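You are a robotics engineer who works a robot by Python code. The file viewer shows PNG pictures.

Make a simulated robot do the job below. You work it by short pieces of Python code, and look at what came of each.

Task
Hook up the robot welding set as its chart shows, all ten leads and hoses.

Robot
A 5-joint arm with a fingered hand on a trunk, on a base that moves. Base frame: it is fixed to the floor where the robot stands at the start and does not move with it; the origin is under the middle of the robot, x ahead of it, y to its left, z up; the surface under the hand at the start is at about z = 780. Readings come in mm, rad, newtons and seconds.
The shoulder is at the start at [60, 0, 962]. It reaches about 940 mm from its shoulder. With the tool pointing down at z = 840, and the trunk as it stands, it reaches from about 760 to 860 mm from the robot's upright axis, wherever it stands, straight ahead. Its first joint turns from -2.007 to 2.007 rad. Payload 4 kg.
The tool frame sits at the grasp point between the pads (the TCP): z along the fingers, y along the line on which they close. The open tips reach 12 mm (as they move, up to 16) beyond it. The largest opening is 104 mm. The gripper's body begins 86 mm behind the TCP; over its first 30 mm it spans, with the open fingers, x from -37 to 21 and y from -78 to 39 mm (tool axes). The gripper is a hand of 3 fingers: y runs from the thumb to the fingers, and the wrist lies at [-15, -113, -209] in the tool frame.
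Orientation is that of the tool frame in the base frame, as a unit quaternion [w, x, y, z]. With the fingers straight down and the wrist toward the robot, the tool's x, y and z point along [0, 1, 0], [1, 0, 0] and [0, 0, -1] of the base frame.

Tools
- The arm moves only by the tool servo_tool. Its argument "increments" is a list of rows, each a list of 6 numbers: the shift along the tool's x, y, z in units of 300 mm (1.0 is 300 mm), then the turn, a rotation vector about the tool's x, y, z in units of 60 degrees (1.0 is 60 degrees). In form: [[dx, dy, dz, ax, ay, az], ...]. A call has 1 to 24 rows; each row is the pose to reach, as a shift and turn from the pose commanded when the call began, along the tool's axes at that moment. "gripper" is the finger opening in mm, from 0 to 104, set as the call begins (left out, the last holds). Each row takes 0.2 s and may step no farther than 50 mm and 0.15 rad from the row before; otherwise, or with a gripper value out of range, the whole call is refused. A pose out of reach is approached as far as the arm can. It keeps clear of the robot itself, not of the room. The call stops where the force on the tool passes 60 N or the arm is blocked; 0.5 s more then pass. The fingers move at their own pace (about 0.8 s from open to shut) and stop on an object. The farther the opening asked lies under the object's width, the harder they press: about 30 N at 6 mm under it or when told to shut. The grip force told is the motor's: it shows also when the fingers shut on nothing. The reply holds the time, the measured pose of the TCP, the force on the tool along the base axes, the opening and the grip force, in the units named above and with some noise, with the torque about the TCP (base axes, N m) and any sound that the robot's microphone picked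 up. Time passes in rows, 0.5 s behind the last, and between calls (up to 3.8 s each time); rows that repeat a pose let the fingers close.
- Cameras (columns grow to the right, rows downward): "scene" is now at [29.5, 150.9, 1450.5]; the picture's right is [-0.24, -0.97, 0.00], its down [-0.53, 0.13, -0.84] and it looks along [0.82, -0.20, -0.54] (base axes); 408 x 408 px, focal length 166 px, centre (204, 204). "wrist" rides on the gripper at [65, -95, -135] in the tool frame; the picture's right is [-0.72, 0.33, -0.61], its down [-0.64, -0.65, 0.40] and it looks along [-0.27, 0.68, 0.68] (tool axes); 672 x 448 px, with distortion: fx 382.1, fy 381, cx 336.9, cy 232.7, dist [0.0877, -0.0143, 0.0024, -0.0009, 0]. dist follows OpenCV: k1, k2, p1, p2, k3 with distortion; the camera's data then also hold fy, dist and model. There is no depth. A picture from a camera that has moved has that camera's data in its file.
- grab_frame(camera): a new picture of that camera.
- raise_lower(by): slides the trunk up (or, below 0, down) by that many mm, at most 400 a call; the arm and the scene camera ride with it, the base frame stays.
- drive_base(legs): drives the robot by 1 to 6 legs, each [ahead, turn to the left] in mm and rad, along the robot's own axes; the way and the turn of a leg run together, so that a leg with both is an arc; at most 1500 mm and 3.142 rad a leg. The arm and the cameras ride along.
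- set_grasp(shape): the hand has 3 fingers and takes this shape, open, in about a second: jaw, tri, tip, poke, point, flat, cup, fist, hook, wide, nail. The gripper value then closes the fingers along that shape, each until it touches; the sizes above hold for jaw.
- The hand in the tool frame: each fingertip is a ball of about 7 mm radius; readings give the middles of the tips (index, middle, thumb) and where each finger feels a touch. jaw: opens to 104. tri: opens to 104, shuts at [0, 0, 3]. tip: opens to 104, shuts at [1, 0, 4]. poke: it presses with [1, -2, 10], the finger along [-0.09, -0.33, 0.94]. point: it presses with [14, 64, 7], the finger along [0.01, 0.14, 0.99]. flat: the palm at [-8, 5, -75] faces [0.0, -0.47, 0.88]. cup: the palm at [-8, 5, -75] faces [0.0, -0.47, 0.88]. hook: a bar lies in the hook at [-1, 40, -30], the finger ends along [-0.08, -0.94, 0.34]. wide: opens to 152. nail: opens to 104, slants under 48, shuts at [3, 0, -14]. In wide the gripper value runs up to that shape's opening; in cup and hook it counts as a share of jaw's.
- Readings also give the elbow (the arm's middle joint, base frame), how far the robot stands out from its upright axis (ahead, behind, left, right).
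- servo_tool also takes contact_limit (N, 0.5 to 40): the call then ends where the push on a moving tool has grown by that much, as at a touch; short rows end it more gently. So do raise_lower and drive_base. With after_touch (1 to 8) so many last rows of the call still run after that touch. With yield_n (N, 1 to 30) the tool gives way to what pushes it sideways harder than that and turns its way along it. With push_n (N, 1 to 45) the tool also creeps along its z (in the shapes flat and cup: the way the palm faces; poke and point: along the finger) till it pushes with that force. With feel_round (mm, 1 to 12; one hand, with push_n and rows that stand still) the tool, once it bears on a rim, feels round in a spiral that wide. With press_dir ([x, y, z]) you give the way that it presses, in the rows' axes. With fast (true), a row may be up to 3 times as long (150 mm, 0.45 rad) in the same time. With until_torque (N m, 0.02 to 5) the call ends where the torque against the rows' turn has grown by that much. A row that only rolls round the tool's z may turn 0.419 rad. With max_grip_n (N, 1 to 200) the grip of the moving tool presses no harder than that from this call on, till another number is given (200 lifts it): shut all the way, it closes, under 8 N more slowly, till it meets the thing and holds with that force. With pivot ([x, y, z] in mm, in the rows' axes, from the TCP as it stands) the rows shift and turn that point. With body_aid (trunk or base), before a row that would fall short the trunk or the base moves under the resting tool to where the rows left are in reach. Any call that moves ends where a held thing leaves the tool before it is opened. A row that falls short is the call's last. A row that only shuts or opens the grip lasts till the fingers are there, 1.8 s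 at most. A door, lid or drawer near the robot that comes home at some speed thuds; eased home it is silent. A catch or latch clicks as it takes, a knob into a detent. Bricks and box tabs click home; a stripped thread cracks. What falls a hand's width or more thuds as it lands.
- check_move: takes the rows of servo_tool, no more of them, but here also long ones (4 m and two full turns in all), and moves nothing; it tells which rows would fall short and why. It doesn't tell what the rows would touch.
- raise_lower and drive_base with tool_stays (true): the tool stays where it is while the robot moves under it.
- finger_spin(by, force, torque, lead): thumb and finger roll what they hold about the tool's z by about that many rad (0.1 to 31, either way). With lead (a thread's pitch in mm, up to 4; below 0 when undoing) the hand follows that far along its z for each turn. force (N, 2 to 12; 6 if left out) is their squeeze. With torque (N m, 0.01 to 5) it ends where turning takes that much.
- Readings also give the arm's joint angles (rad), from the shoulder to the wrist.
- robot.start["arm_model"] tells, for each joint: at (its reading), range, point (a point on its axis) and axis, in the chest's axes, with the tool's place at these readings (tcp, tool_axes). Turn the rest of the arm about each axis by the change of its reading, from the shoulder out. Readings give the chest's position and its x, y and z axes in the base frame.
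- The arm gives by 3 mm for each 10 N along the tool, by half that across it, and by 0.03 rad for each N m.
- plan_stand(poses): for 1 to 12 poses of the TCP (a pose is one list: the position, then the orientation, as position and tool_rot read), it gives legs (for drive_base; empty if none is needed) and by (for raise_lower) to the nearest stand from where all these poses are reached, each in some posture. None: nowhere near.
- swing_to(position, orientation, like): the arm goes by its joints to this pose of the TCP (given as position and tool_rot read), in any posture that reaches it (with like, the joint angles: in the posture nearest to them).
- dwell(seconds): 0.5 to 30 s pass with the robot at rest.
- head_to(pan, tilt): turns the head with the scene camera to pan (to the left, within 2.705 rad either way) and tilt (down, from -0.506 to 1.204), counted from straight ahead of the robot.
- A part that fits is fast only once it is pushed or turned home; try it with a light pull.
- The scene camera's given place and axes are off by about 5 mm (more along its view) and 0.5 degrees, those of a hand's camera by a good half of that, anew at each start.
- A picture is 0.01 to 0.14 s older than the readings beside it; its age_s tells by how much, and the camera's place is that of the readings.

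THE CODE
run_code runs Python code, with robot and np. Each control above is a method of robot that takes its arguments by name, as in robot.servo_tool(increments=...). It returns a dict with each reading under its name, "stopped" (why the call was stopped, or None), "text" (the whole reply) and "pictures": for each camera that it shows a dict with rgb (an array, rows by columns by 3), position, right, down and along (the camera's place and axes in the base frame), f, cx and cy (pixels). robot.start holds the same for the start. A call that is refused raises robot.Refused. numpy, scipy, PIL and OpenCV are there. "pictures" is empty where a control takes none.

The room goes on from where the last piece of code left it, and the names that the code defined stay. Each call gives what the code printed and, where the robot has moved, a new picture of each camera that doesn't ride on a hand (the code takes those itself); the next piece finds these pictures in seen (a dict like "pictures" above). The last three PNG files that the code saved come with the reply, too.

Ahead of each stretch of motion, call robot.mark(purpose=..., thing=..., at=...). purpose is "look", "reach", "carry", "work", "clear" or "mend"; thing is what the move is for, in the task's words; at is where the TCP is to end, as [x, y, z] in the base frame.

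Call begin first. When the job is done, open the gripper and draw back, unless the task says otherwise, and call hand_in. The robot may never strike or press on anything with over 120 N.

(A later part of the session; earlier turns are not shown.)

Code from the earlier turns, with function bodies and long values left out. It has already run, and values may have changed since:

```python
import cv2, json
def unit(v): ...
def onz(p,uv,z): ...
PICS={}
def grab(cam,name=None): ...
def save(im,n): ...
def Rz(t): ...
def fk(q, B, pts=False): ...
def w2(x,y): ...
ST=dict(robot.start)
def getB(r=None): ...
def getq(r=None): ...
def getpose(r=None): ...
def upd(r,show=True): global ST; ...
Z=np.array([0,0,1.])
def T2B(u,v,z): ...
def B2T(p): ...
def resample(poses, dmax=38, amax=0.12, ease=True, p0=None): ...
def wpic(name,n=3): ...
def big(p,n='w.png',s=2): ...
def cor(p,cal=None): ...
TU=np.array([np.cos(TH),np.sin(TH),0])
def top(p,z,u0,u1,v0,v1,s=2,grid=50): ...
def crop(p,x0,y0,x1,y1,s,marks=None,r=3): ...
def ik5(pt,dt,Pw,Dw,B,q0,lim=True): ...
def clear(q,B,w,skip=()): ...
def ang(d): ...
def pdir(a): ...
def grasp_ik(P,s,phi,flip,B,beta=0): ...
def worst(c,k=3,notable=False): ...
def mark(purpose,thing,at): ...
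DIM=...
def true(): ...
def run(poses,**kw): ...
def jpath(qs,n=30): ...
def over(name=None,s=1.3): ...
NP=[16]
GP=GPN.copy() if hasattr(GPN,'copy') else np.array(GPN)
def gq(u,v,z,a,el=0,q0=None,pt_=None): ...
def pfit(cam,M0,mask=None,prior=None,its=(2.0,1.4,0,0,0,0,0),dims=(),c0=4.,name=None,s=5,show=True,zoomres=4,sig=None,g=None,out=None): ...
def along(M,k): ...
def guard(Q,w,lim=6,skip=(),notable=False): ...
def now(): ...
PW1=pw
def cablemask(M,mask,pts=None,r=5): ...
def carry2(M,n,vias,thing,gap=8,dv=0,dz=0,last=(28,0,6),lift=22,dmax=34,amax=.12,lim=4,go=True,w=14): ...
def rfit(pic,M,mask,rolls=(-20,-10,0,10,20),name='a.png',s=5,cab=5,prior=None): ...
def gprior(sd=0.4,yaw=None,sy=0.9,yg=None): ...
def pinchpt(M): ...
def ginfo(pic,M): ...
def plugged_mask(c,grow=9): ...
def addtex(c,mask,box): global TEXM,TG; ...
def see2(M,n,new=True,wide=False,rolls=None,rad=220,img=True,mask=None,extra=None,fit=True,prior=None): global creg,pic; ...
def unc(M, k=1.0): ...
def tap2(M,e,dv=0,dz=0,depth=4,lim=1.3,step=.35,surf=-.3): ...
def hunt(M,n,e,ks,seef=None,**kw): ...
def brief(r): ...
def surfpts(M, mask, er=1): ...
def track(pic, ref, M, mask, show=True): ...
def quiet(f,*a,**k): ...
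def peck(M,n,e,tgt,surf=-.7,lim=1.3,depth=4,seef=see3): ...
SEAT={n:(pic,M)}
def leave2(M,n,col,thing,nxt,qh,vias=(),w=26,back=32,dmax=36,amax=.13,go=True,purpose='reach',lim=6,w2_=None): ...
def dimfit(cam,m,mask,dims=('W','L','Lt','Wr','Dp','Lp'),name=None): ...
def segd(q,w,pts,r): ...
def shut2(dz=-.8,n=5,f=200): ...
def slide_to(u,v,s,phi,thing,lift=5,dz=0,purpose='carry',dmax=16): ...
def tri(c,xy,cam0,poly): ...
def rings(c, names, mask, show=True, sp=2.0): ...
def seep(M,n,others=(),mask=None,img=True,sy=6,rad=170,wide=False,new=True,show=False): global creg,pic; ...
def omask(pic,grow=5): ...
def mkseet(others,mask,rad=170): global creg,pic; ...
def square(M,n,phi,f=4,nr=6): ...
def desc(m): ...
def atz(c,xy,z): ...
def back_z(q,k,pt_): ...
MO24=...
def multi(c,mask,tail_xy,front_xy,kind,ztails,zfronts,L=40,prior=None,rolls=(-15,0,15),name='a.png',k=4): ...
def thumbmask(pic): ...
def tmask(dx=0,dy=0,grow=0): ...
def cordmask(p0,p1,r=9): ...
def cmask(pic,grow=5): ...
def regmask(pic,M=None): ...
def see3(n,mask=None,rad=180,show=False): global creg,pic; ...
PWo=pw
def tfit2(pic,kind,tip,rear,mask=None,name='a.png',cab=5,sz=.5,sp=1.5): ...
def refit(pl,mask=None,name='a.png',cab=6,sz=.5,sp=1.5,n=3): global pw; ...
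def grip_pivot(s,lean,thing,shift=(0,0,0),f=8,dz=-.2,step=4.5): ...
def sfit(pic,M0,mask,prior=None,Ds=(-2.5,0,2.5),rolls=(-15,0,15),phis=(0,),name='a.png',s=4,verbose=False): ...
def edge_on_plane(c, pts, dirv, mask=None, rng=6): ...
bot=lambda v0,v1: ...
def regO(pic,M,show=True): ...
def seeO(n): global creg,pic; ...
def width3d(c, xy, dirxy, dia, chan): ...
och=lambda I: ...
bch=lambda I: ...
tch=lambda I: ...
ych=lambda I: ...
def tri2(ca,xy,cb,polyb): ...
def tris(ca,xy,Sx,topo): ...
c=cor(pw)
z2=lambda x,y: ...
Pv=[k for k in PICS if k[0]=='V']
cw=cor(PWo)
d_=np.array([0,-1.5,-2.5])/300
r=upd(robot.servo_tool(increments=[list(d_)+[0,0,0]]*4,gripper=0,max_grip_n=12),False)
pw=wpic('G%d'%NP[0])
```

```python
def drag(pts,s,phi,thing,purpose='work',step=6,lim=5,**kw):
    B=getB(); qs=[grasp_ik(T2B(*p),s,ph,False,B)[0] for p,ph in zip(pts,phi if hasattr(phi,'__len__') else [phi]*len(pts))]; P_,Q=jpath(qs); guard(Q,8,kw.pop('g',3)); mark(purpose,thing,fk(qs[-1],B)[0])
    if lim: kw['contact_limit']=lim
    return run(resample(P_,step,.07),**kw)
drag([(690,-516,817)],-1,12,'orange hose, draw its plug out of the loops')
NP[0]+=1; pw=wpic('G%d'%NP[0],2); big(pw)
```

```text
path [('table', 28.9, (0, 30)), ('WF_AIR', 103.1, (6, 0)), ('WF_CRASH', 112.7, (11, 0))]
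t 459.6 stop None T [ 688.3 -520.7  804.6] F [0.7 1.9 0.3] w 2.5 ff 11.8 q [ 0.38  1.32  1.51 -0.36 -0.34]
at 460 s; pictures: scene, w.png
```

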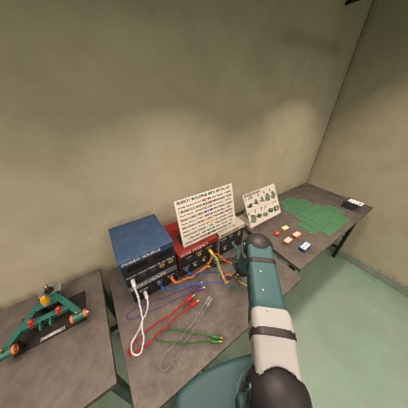

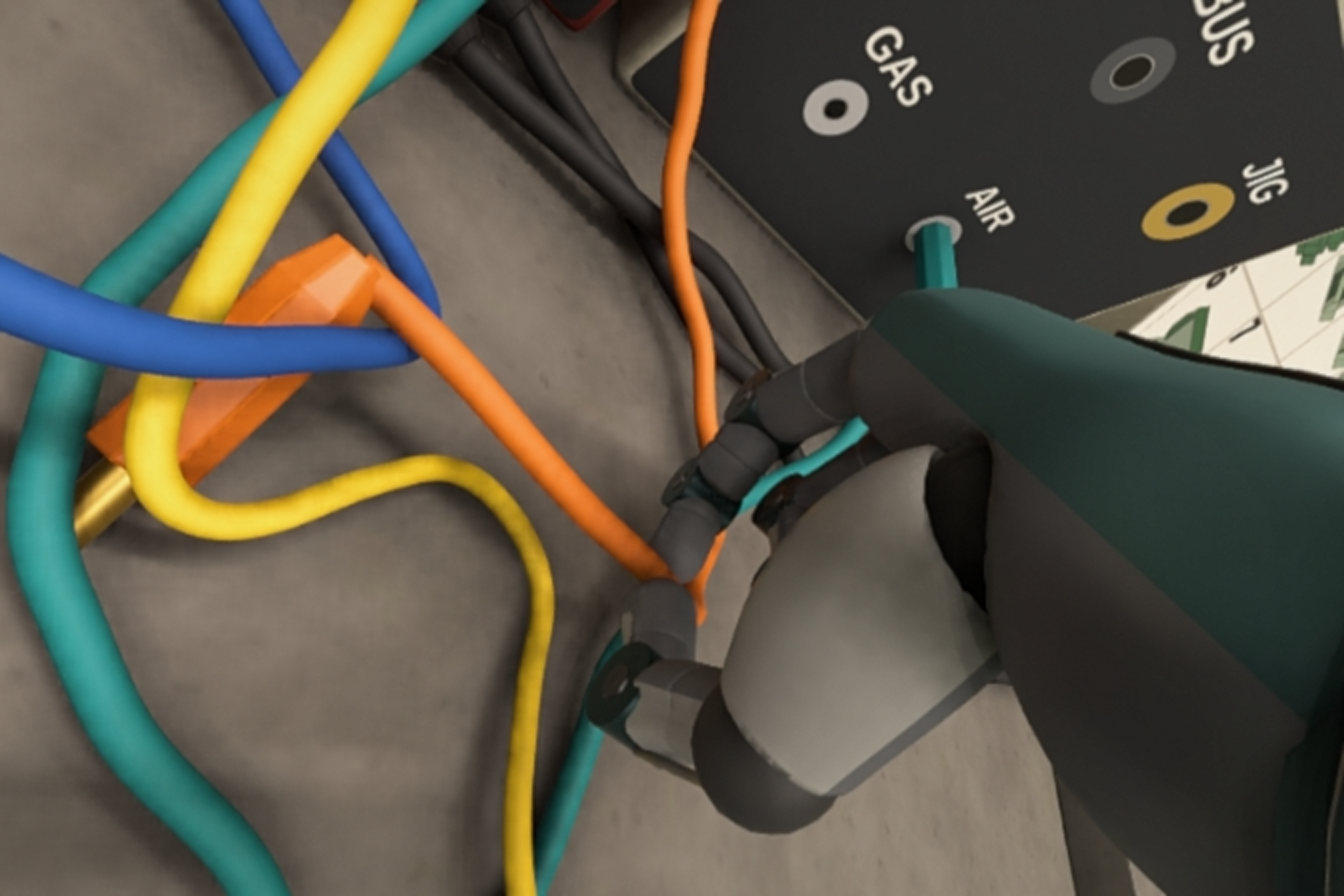

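```python
drag([(700,-548,850)],-1,14,'orange hose, draw its plug out of the loops')
NP[0]+=1; pw=wpic('G%d'%NP[0],2); big(pw)
```

```text
path [('table', 29.8, (0, 0)), ('WF_AIR', 117.3, (10, 0)), ('RB_AIR', 128.2, (6, 30))]
t 462.3 stop None T [ 698.5 -555.3  836.1] F [ 0.5 -0.  -0.3] w 2.4 ff 12.2 q [ 0.41  1.27  1.46 -0.27 -0.4 ]
at 462 s; pictures: scene, w.png
```

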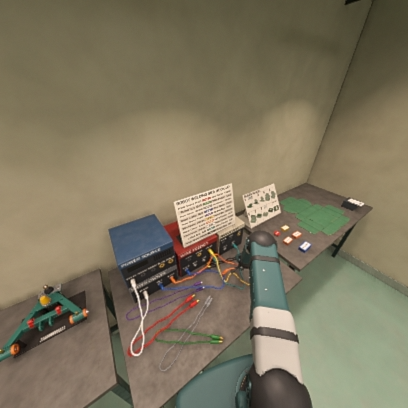

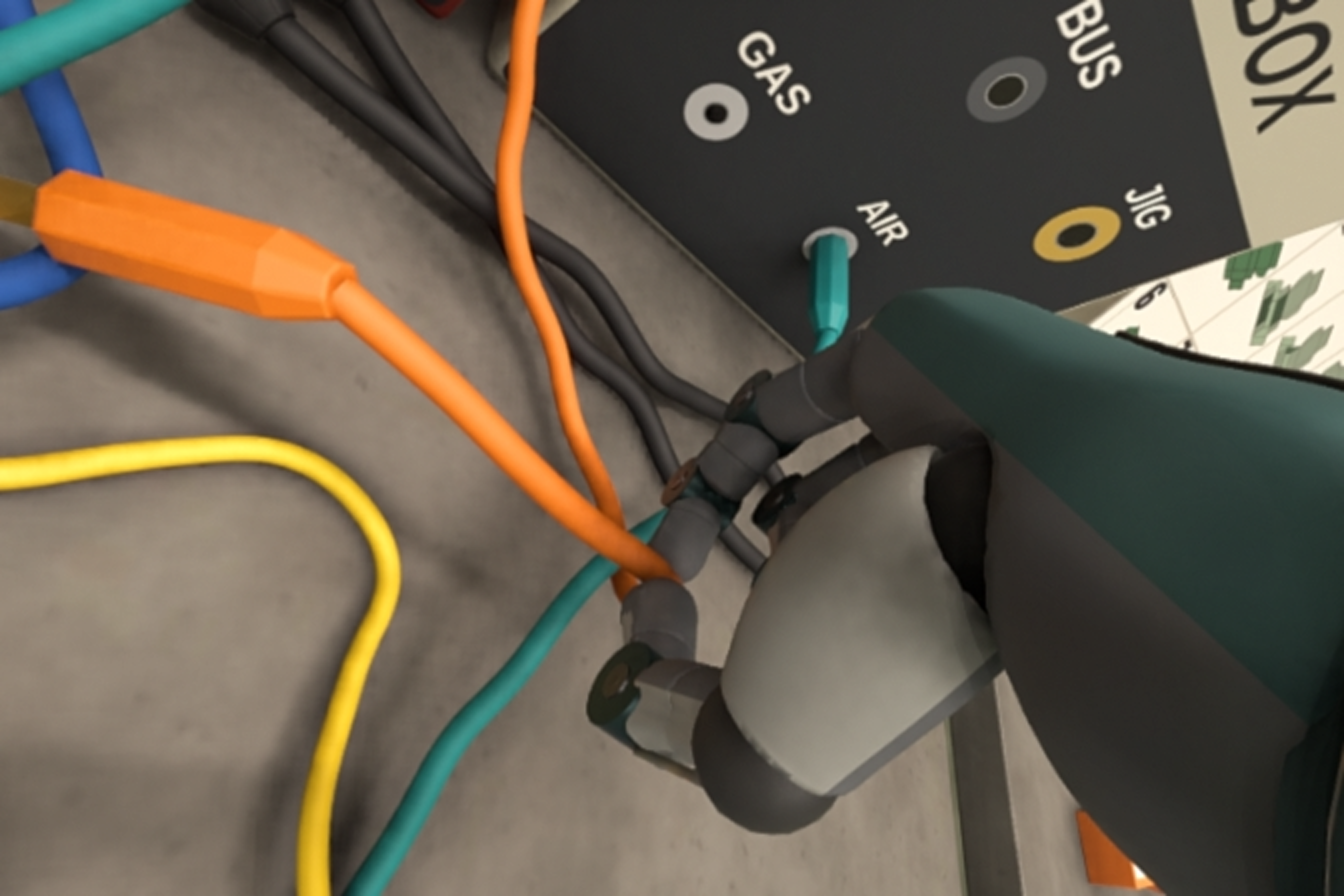

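```python
S=over(); c=cor(pw); save(top(c,785,560,880,-680,-400,3,25),'b.png'); oA=multi(c,MO24*cordmask((345,290),(420,360),8),(345/2,290/2),(40/2,205/2),'hose',(820,832,844),(800,812),rolls=(0,),name=None,k=2)
```

```text
0.44 mid [ 732.9 -443.9  828.6] ang 69.2 pitch -48.6 tip [ 741. -422.  802.] tail [ 727. -460.  848.]
0.55 mid [ 732.8 -444.1  828.7] ang 68.7 pitch -48.9 tip [ 741. -422.  802.] tail [ 727. -460.  848.]
best 0.44 mid [ 732.9 -443.9  828.5] ang 69.3 pitch -48.5 tip [ 741. -422.  802.] tail [ 727. -460.  848.]
at 462 s; pictures: o2.png, b.png
```

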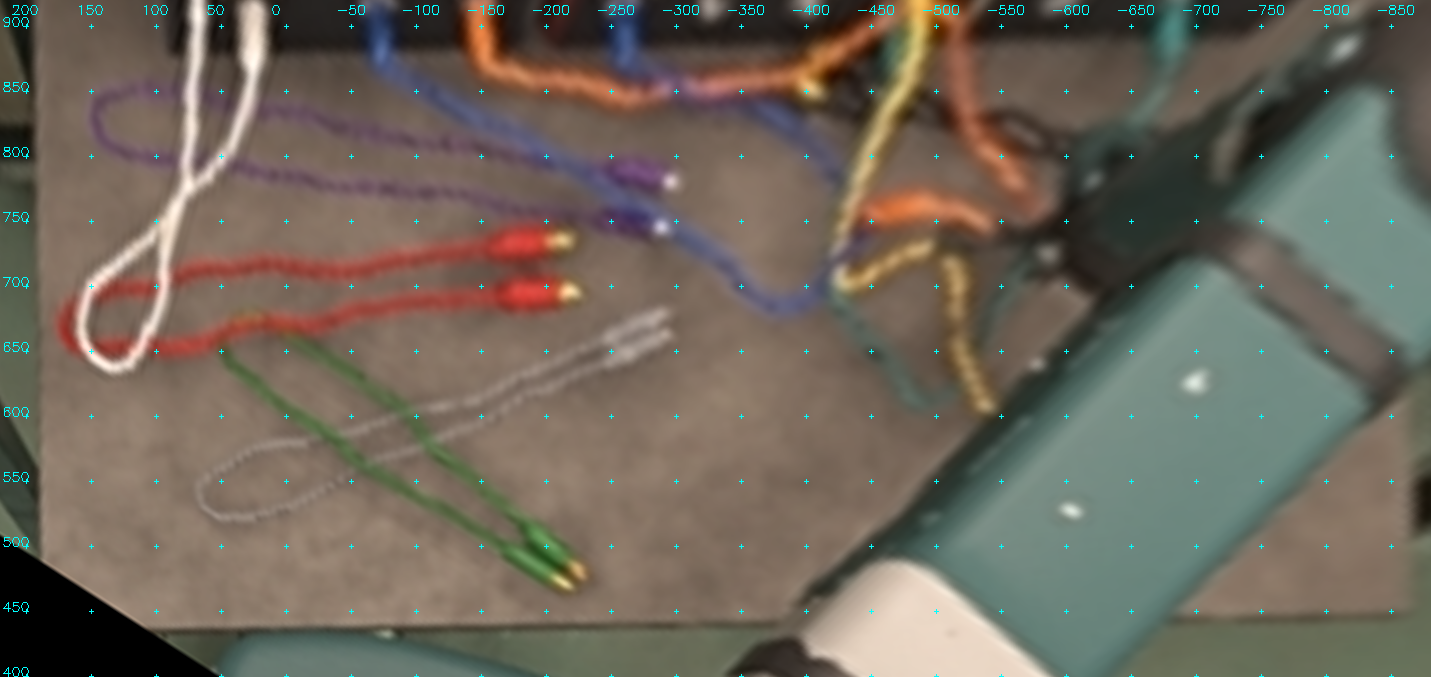

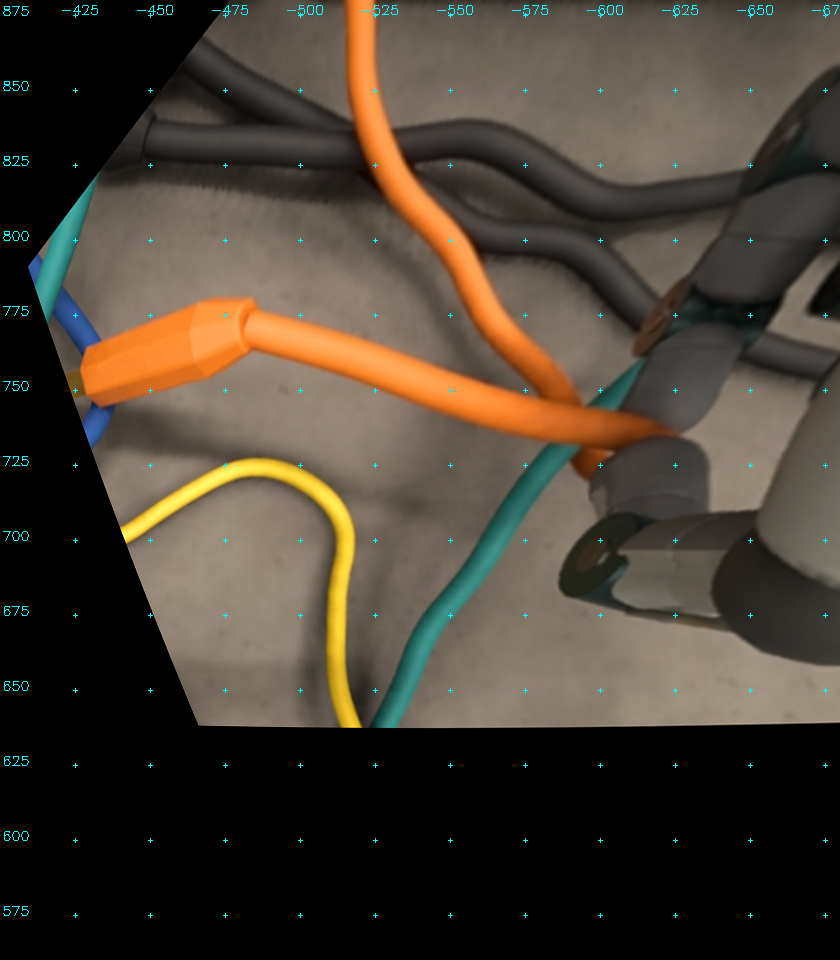

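```python
p,R_=true(); tail=oA[0]-oA[1]*47; hd=unit(R_.T@(tail-p-R_@GP)); print(hd.round(2),ang(R_@hd)); B=getB()
qs=[]; q=getq()
for v in ((695,-600,872,80,3),(685,-655,878,120,3),(672,-690,872,155,3)):
    q=gq(*v,q0=q,pt_=hd); qs.append(q); print(q.round(2),round(np.degrees(np.arcsin(fk(q,B)[1][2,1]))),worst(clear(q,B,6),2))
P_,Q=jpath(qs); guard(Q,6,10); mark('carry','orange hose plug, to a free spot',fk(qs[-1],B)[0]); run(resample(P_,14,.1))
```

```text
[ 0.97 -0.14 -0.21] 73.28287829389404
[ 0.46  1.37  1.01  0.41 -0.59] -19 [('table', 80.4, 0), ('RB_AIR', 104.9, 6)]
[ 0.49  1.65  0.38  0.91 -1.36] -34 [('table', 82.0, 2), ('RB_AIR', 107.7, 22)]
[ 0.53  1.66  0.39  0.87 -2.03] -42 [('table', 72.9, 2), ('RB_AIR', 126.3, 36)]
path [('table', 62.9, (0, 0)), ('RB_AIR', 98.5, (6, 43)), ('RB', 115.5, (36, 47))]
t 466.9 stop None T [ 671.7 -701.2  859.2] F [ 1.4  2.  -1.5] w 1.9 ff 11.9 q [ 0.53  1.68  0.37  0.87 -2.04]
at 467 s; pictures: scene
```

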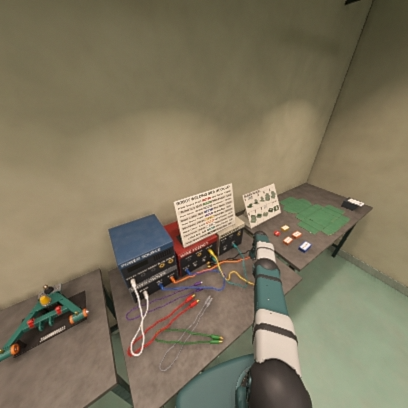

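```python
NP[0]+=1; pw=wpic('G%d'%NP[0],2); big(pw); S=over()
```

```text
at 468 s; pictures: w.png, o2.png
```

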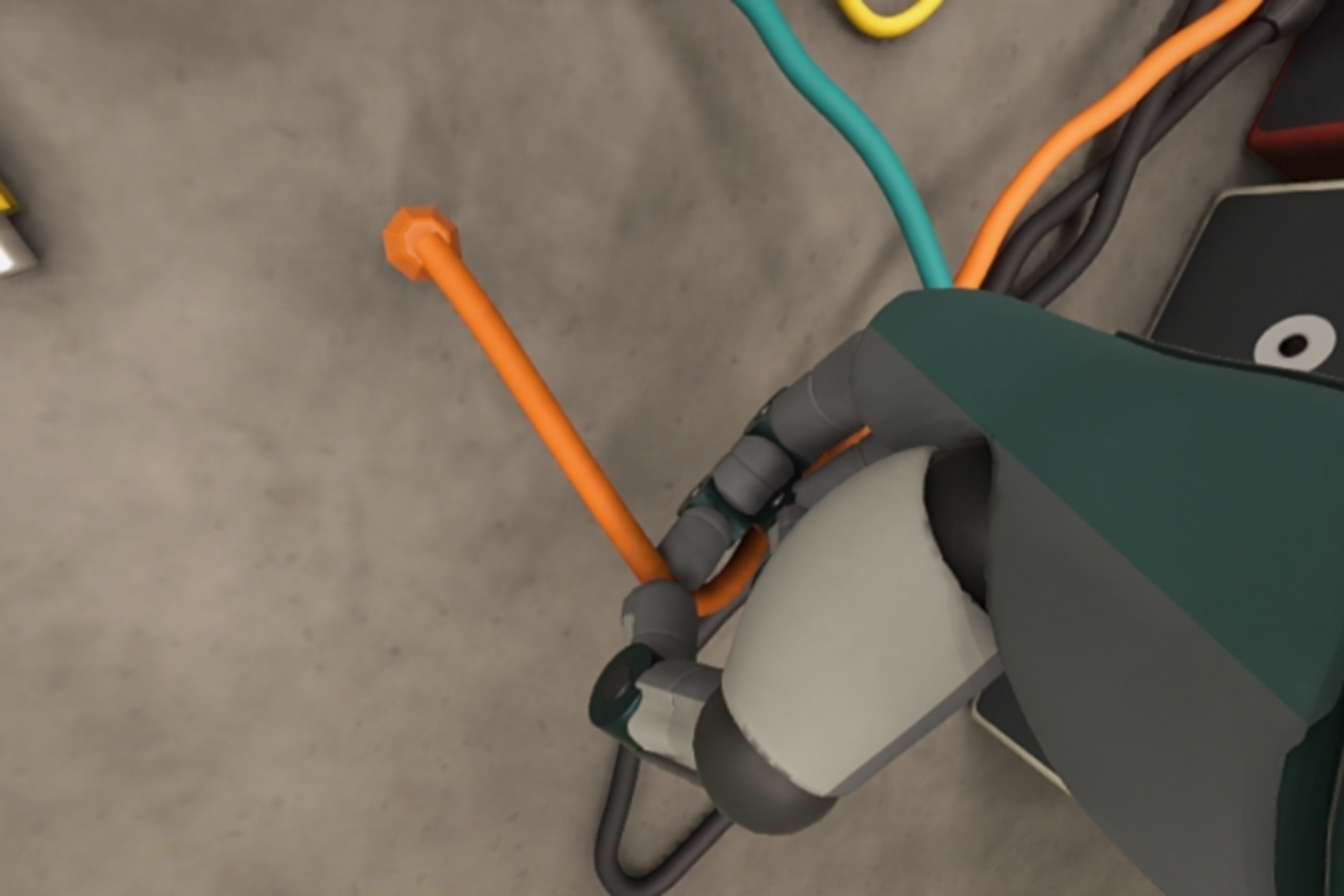

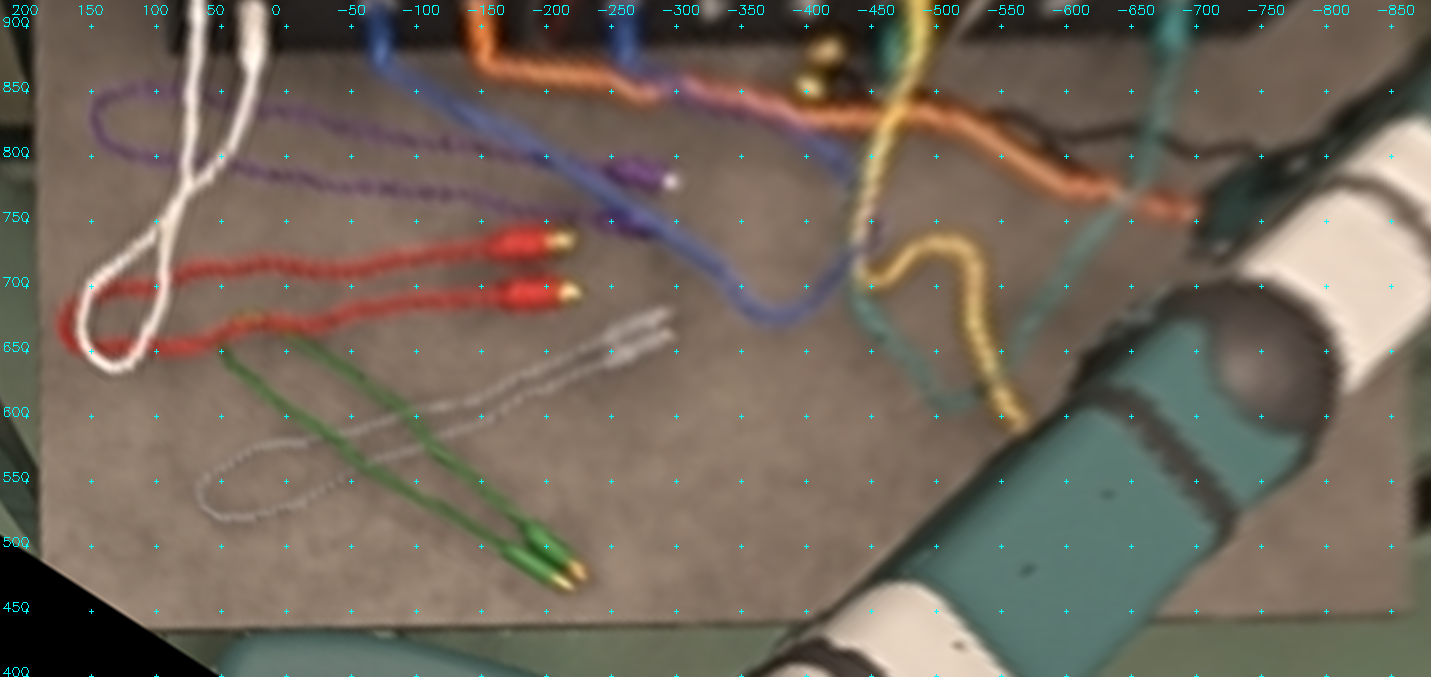

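```python
import inspect
print(now())
names=[k for k,v in globals().items() if inspect.isfunction(v) and v.__module__ in (None,'__main__',globals().get('__name__'))]
print(names)
```

```text
[06:26]
None
['unit', 'q2R', 'R2q', 'camR', 'camK', 'proj', 'ray', 'onz', 'onplane', 'tri', 'grab', 'avg', 'ortho', 'save', 'rodr', 'Rz', 'fk_chest', 'fk', 's6', 'w2', 'getB', 'getq', 'getpose', 'rv', 'rvR', 'upd', 'fakecam', 'T2B', 'B2T', 'vis', 'lookpose', 'rows_from', 'resample', 'qpath', 'run_poses', 'wpic', 'spic', 'front', 'big', 'samp', 'ringfit', 'cor', 'toolcam', 'socks', 'BA', 'top', 'crop', 'tp', 'ang', 'tc', 'ik5', 'seg', 'hand_sph', 'robot_sph', 'clear', 'worst', 'mkB', 'pdir', 'ptool', 'yaw_to', 'grasp_ik', 'ins_ik', 's3', 'simlegs', 'plan3', 'legcheck', 'brief', 'mark', 'plug_pts', 'outline', 'edge_find', 'labimg', 'fitplug', 'overlay', 'hcat', 'mfull', 'on_table', 'recam', 'campose', 'true', 'run', 'jpath', 'pathclear', 'grasp_pose', 'handmask', 'axdist', 'inhand', 'ihview', 'ih_init', 'tipof', 'at_sock', 'via', 'click', 'nail_pose', 'to_tool', 'tipview', 'gam', 'pinch', 'inhand2', 'over', 'tipstate', 'sockposes', 'feel', 'shiftmask', 'wire', 'edge2', 'fitwire', 'wview', 'feats', 'match', 'epi', 'BA2', 'inhand3', 'tview', 'zpoly', 'fixed', 'P2B', 'rect', 'moved', 'register', 'rel', 'relrows', 'nudge', 'look', 'colmask', 'automask', 'score', 'multistart', 'pose_ik', 'release', 'nat_grasp', 'mktex', 'hover_q', 'init3', 'fit3', 'axis_grasp', 'moveto', 'mm', 'carry', 'see', 'init2', 'ringfit2', 'measure', 'multistart2', 'correct', 'push_in', 'push_home', 'curve_tri', 'gq', 'lowz', 'plugfit', 'scaled', 'fitscale', 'line_in', 'descend', 'shut', 'wrows', 'pivot', 'state', 'rot_y', 'ygrip', 'rescale', 'yfix', 'plugmask', 'slide_in', 'toolreg', 'pinchpt', 'square_rows', '_hit',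 'basis', 'pfit', 'ontab', 'ginfo', 'mk0', 'gprior', 'hfit', 'ringfit3', 'locate', 'pr', 'sweep', 'fromtool', 'totool', 'seein', 'guess', 'leave_to', 'tfit', 'gap_to', 'shifted', 'rel_plug', 'autofit', 'quick', 'tab', 'idxq', 'level_grasp', 'virt', 'cross', 'poke', 'square', 'home', 'nocable', 'sh', 'low_entry', 'check_close', 'lshift', 'reseat', 'try_in', 'along', 'straight', 'tap', 'finish', 'guard', 'now', 'room', 'camat', 'goto', 'down', 'polymask', 'cablemask', 'carry2', 'rfit', 'see2', 'cmask', 'plugged_mask', 'addtex', 'unc', 'tap2', 'hunt', 'surfpts', 'track', 'see3', 'quiet', 'peck', 'leave2', 'dimfit', 'segd', 'shut2', 'slide_to', 'rings', 'seep', 'omask', 'mkseet', 'sf', 'desc', 'atz', 'back_z', 'multi', 'thumbmask', 'tmask', 'cordmask', 'regmask', 'tfit2', 'refit', 'grip_pivot', 'sfit', 'edge_on_plane', 'bot', 'regO', 'seeO', 'width3d', 'och', 'bch', 'tch', 'ych', 'tri2', 'tris', 'z2', 'drag']
at 468 s; pictures: none, as the robot has not moved
```

```python
W=wpic('W_or_dangle'); big(W); S=over('S_or_dangle'); save(cv2.resize(S['rgb'],None,fx=2.5,fy=2.5,interpolation=cv2.INTER_CUBIC),'s.png')
print(getq(),B2T(getpose()[0]))
```

```text
[ 0.531  1.676  0.368  0.874 -2.035] [ 671.7   -701.247  859.2  ]
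at 469 s; pictures: w.png, o2.png, s.png
```

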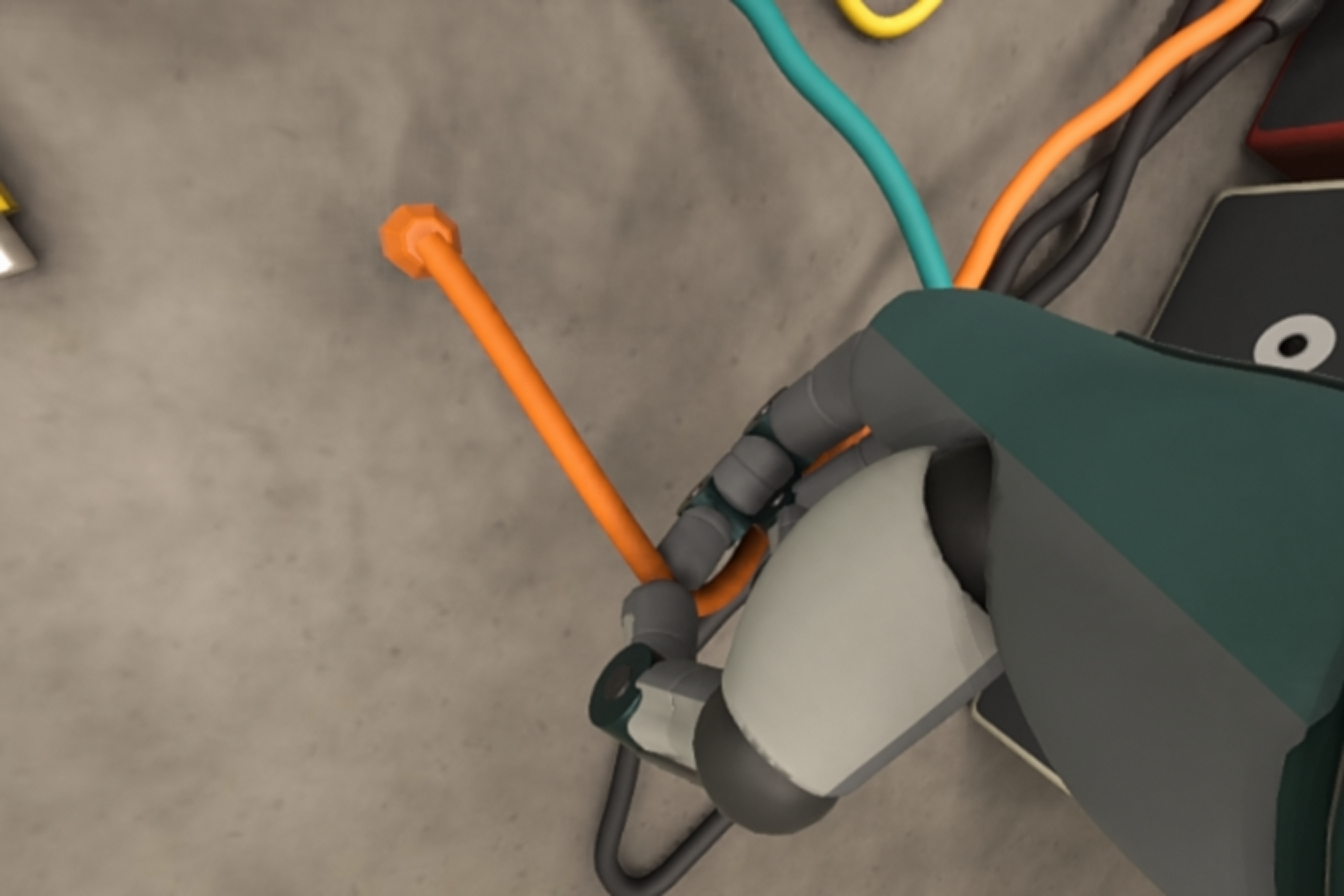

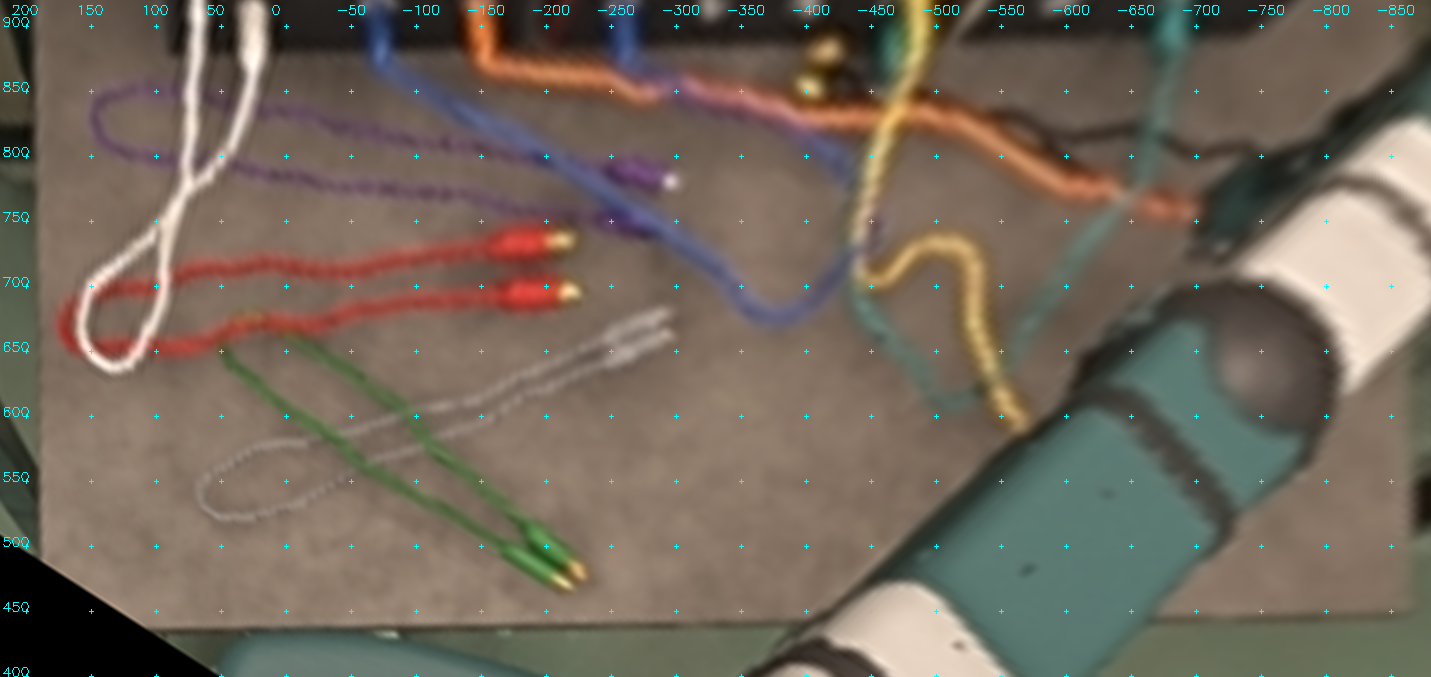

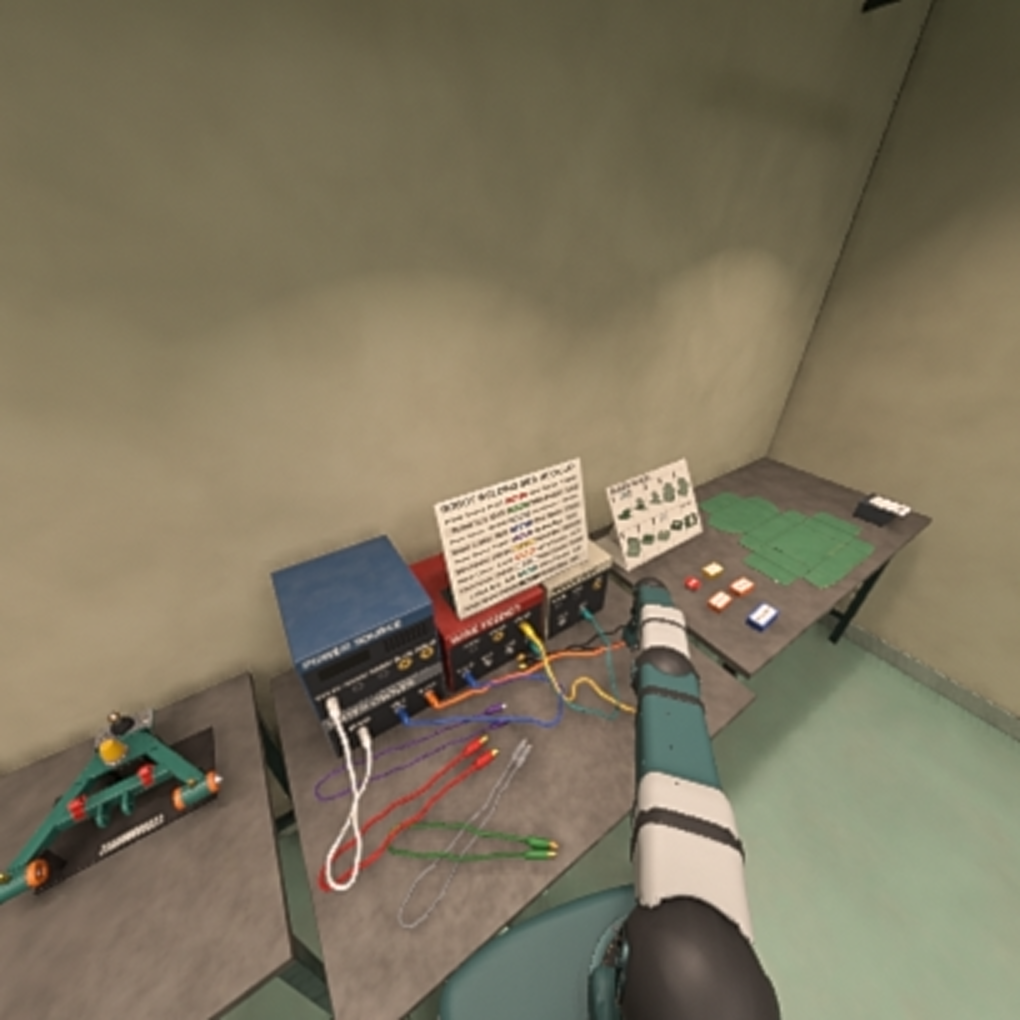

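```python
c=cor(W); print(B2T(c['position']).round(0))
print(width3d(c,(420,241),(1,-1),15.0,och), width3d(c,(420,241),(1,0),15.0,och))
for xy in [(460,285),(520,380),(600,500),(640,560)]: print(xy,width3d(c,xy,(.54,.84),6.2,och))
for z in (780,800,820,840,860,880): print(z,atz(c,(420,241),z),atz(c,(432,245),z))
p0,R0=fk(getq(),getB()); print(B2T(p0+R0@GP).round(1), hd, ang(R0@hd), np.degrees(np.arcsin((R0@hd)[2])))
save(crop(W,170,80,260,170,8),'a.png')
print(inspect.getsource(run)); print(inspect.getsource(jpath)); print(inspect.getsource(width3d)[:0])
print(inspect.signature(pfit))
```

```text
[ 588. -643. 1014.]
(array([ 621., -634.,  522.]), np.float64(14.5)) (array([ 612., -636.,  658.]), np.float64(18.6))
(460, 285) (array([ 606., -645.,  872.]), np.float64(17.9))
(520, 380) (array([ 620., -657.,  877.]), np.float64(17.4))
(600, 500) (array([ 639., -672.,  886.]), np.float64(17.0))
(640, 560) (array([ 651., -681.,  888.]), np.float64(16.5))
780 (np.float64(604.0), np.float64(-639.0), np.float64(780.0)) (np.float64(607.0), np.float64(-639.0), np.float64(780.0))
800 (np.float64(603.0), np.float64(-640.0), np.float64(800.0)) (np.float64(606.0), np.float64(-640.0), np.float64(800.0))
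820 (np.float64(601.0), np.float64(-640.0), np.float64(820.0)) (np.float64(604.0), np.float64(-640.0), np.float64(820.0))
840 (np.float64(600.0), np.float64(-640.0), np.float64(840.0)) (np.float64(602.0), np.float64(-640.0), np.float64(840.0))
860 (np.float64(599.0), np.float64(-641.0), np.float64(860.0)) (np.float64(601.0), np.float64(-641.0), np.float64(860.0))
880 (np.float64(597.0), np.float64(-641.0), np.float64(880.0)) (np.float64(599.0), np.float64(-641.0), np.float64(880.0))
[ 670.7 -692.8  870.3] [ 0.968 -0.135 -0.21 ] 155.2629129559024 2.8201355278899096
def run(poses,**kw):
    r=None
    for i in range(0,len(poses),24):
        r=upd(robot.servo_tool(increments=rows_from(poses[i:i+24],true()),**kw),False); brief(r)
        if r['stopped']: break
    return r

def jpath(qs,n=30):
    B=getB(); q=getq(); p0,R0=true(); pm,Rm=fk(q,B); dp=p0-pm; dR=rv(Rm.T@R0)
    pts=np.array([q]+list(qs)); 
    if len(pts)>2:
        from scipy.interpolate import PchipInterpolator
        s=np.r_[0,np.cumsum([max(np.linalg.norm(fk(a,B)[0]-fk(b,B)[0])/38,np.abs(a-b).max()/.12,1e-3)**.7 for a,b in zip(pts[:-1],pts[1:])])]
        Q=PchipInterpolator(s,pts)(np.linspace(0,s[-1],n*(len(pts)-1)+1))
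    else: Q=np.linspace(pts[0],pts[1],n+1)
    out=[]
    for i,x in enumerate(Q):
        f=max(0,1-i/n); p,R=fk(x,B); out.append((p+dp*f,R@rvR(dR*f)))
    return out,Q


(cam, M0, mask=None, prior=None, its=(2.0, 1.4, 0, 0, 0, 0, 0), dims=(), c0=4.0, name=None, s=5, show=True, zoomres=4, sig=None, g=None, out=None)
at 469 s; pictures: a.png
```

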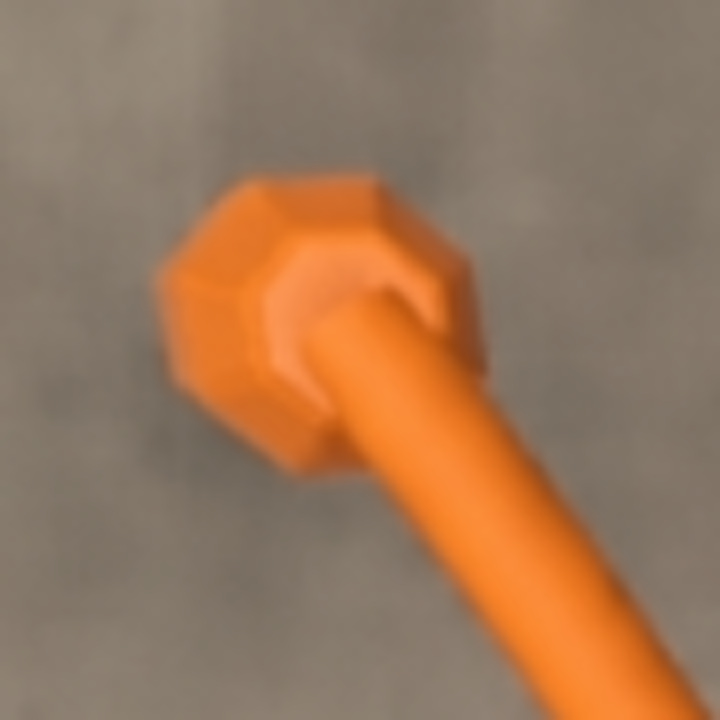

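```python
tailw=T2B(602,-641,858); m=(tailw-Z*47,-Z,TU,DIM['hose'])
mk_=cordmask((432,250),(640,560),11)
best=[]
for zt in (845,855,865,875):
  for ro in (0,15,30):
    t_=onz(c,[w2(428,243)],zt)[0]; m=(t_-Z*47,-Z,Rz(np.radians(ro))@TU,DIM['hose'])
    m,cost=pfit(c,m,mk_,prior=lambda m:np.array([m[1][0],m[1][1]])/.03,its=(2,1.4,1,0,0,0),show=False); best.append((cost,m))
best.sort(key=lambda x:x[0])
for cost,m in best[:4]: print(round(cost,2),desc(m))
m=best[0][1]; tailw=m[0]-m[1]*47
pT=R0.T@(tailw-p0); hd=unit(pT-GP); print(pT.round(1),np.linalg.norm(pT-GP),ang(R0@hd),np.degrees(np.arcsin((R0@hd)[2])))
def tq(u,v,z,a,el,q0):
    q,e=ik5(pT,hd,T2B(u,v,z),pdir(a)*np.cos(np.radians(el))+Z*np.sin(np.radians(el)),getB(),q0); p,R=fk(q,getB())
    print((u,v,z,a,el),round(e,1),q.round(2),'pinch',B2T(p+R@GP).round(0),'ytilt',round(np.degrees(np.arcsin(R[2,1]))),worst(clear(q,getB(),8),2)); return q
q=getq()
for x in [(590,-660,850,155,-10),(588,-662,841,155,-12),(603,-641,833,152,-14),(617,-620,812,150,-18),(623,-612,790,150,-22),(623,-612,790,150,-32),(623,-612,790,140,-22)]: q=tq(*x,q)
print([atz(c,xy,785) for xy in [(0,0),(0,200),(20,255),(400,0),(760,20),(930,260),(890,30)]])
```

```text
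0.48 mid [ 600.9 -640.3  822. ] ang -36.9 pitch -89.3 tip [ 601. -641.  786.] tail [ 601. -640.  848.]
0.48 mid [ 600.9 -640.3  822.4] ang -32.7 pitch -89.3 tip [ 601. -641.  787.] tail [ 601. -640.  848.]
0.49 mid [ 600.9 -640.3  822.1] ang -34.9 pitch -89.3 tip [ 601. -641.  787.] tail [ 601. -640.  848.]
0.49 mid [ 600.8 -640.4  823. ] ang -43.3 pitch -89.2 tip [ 601. -641.  787.] tail [ 601. -640.  849.]
[ 89.5  18.5 -26.2] 90.24127428151446 143.02781292363338 -13.68338777936936
(590, -660, 850, 155, -10) 5.5 [ 0.54  1.76  0.21  0.99 -2.25] pinch [ 668. -694.  868.] ytilt -43 [('table', 67.8, 2), ('RB_AIR', 135.7, 36)]
(588, -662, 841, 155, -12) 1.1 [ 0.54  1.77  0.21  0.95 -2.25] pinch [ 667. -699.  860.] ytilt -44 [('table', 59.7, 2), ('RB_AIR', 132.9, 36)]
(603, -641, 833, 152, -14) 0.0 [ 0.51  1.65  0.48  0.78 -2.17] pinch [ 680. -682.  855.] ytilt -44 [('table', 54.3, 2), ('RB_AIR', 118.9, 36)]
(617, -620, 812, 150, -18) 0.0 [ 0.48  1.58  0.68  0.58 -2.1 ] pinch [ 691. -663.  840.] ytilt -44 [('table', 38.9, 2), ('RB_AIR', 108.1, 36)]
(623, -612, 790, 150, -22) 0.0 [ 0.47  1.56  0.79  0.41 -2.08] pinch [ 695. -654.  824.] ytilt -45 [('table', 22.2, 2), ('RB_AIR', 105.5, 36)]
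(623, -612, 790, 150, -32) 0.0 [ 0.47  1.44  1.09  0.06 -2.06] pinch [ 689. -650.  838.] ytilt -45 [('table', 33.9, 6), ('RB_AIR', 112.1, 19)]
(623, -612, 790, 140, -22) 0.0 [ 0.49  1.6   0.7   0.48 -1.94] pinch [ 687. -666.  824.] ytilt -42 [('table', 23.3, 2), ('RB_AIR', 101.1, 36)]
[(np.float64(515.0), np.float64(-626.0), np.float64(785.0)), (np.float64(522.0), np.float64(-666.0), np.float64(785.0)), (np.float64(528.0), np.float64(-676.0), np.float64(785.0)), (np.float64(584.0), np.float64(-587.0), np.float64(785.0)), (np.float64(673.0), np.float64(-544.0), np.float64(785.0)), (np.float64(764.0), np.float64(-580.0), np.float64(785.0)), (np.float64(715.0), np.float64(-526.0), np.float64(785.0))]
at 469 s; pictures: none, as the robot has not moved
```

```python
q=getq(); qs=[]
for x in [(597,-647,841,148,-16),(608,-631,836,150,-18),(618,-617,825,150,-20),(626,-605,805,150,-24),(629,-600,787,150,-27)]: q=tq(*x,q); qs.append(q)
P_,Q=jpath(qs); guard(Q,8,6)
mark('carry','orange hose, lay its plug flat',fk(qs[-1],getB())[0]); r=run(resample(P_,10,.08))
W=wpic('W_or_laid'); big(W)
```

```text
(597, -647, 841, 148, -16) 0.0 [ 0.53  1.58  0.59  0.7  -2.12] pinch [ 671. -693.  866.] ytilt -44 [('table', 65.2, 2), ('RB_AIR', 128.4, 36)]
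(608, -631, 836, 150, -18) 0.0 [ 0.5   1.51  0.75  0.57 -2.12] pinch [ 682. -674.  864.] ytilt -44 [('table', 62.8, 2), ('RB_AIR', 119.9, 20)]
(618, -617, 825, 150, -20) 0.0 [ 0.48  1.49  0.83  0.48 -2.09] pinch [ 691. -659.  856.] ytilt -44 [('table', 54.5, 2), ('RB_AIR', 110.9, 19)]
(626, -605, 805, 150, -24) 0.0 [ 0.46  1.47  0.93  0.32 -2.07] pinch [ 697. -646.  842.] ytilt -45 [('table', 39.9, 2), ('RB_AIR', 105.9, 19)]
(629, -600, 787, 150, -27) 0.0 [ 0.45  1.49  0.98  0.21 -2.05] pinch [ 699. -640.  828.] ytilt -45 [('table', 25.8, 2), ('RB_AIR', 106.5, 19)]
path [('table', 25.8, (2, 150)), ('RB_AIR', 105.5, (19, 134)), ('RB', 139.5, (36, 137))]
t 471.3 stop None T [ 701.3 -650.7  820.4] F [-1.3  0.6 -0.3] w 1.5 ff 11.8 q [ 0.45  1.48  0.99  0.21 -2.06]
at 471 s; pictures: scene, w.png
```

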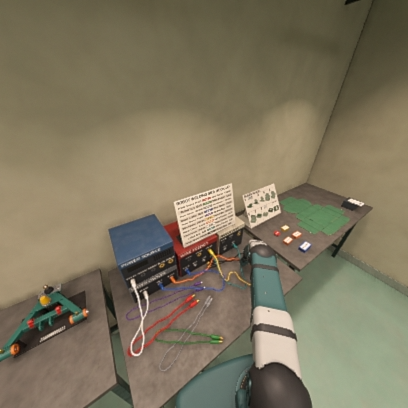

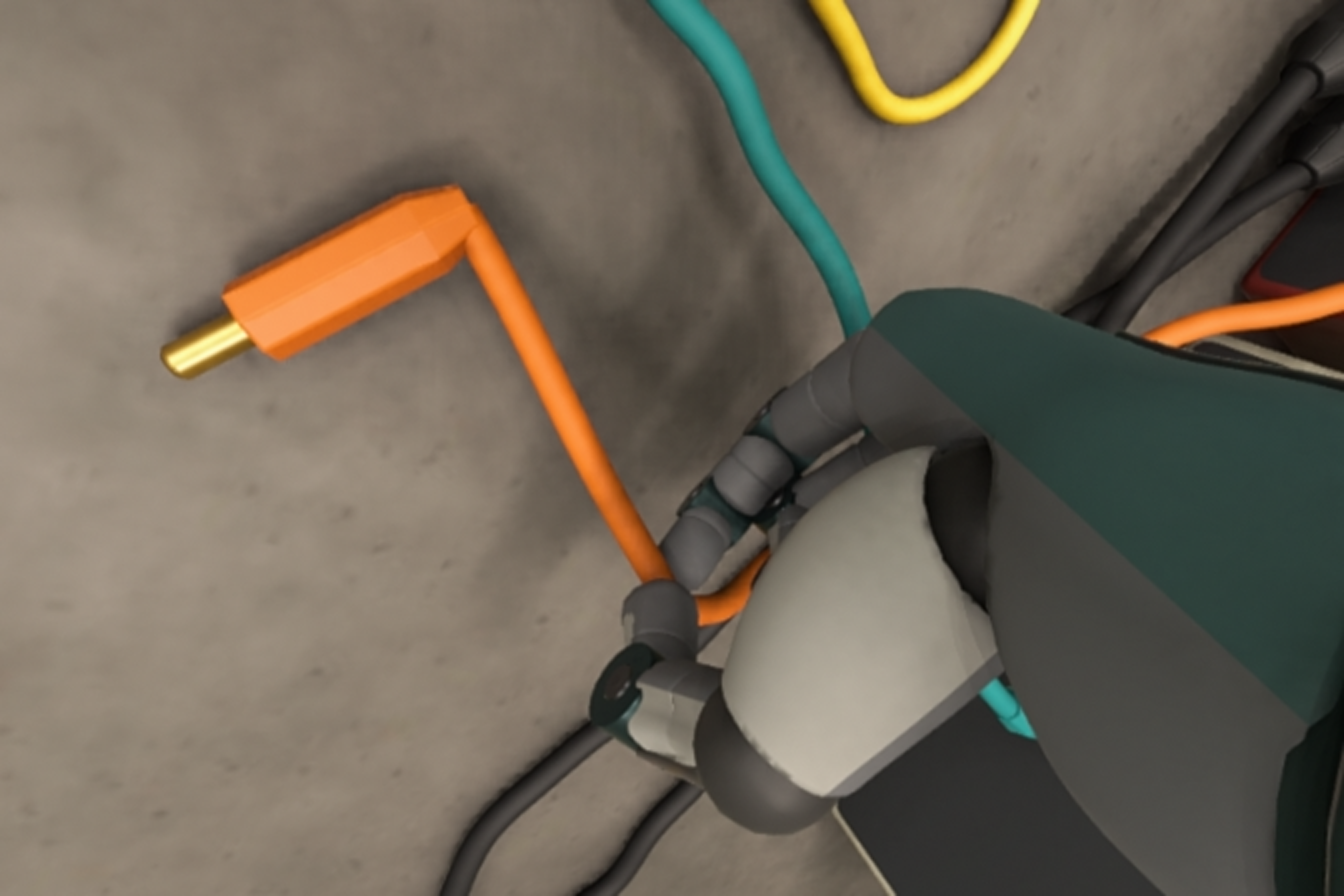

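```python
c=cor(W)
pl=tfit2(W,'hose',(172,362),(468,205),mask=cordmask((480,230),(640,560),10)*np.ones_like(MO24),sz=3,sp=8)
P=pl[0]-pl[1]*27
for phi in (0,10,20,25,30): print(phi,grasp_ik(P,-1,phi,False,getB()))
for xy in [(720,50),(780,180),(850,310)]: print(width3d(c,xy,(.45,.9),6.2,tch))
for xy in [(1180,330),(1300,305)]: print(width3d(c,xy,(1,-.2),6.2,och))
```

```text
0.56 mid [ 617.4 -612.2  789.1] ang -122.4 pitch -3.6 tip [ 598. -642.  787.] tail [ 631. -590.  791.]
0 (array([ 0.581,  1.424,  1.355, -0.283,  0.   ]), np.float64(2.8082867293028467e-13), np.float64(-142.2830005912699))
10 (array([ 0.567,  1.423,  1.358, -0.305, -0.285]), np.float64(3.7939270063324715e-13), np.float64(-128.52465321207245))
20 (array([ 0.554,  1.426,  1.386, -0.392, -0.544]), np.float64(2.0918722080325774e-13), np.float64(-116.31883748543844))
25 (array([ 0.548,  1.431,  1.404, -0.455, -0.659]), np.float64(1.635335530312045e-13), np.float64(-111.09830570800861))
30 (array([ 0.542,  1.439,  1.422, -0.527, -0.765]), np.float64(2.790494554486372e-13), np.float64(-106.50351323923198))
(array([ 646., -547.,  822.]), np.float64(20.2))
(array([ 670., -556.,  820.]), np.float64(17.6))
(array([ 701., -568.,  822.]), np.float64(15.6))
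(array([ 746., -540.,  856.]), np.float64(15.7))
(array([ 711., -540.,  887.]), np.float64(22.4))
at 471 s; pictures: a.png
```

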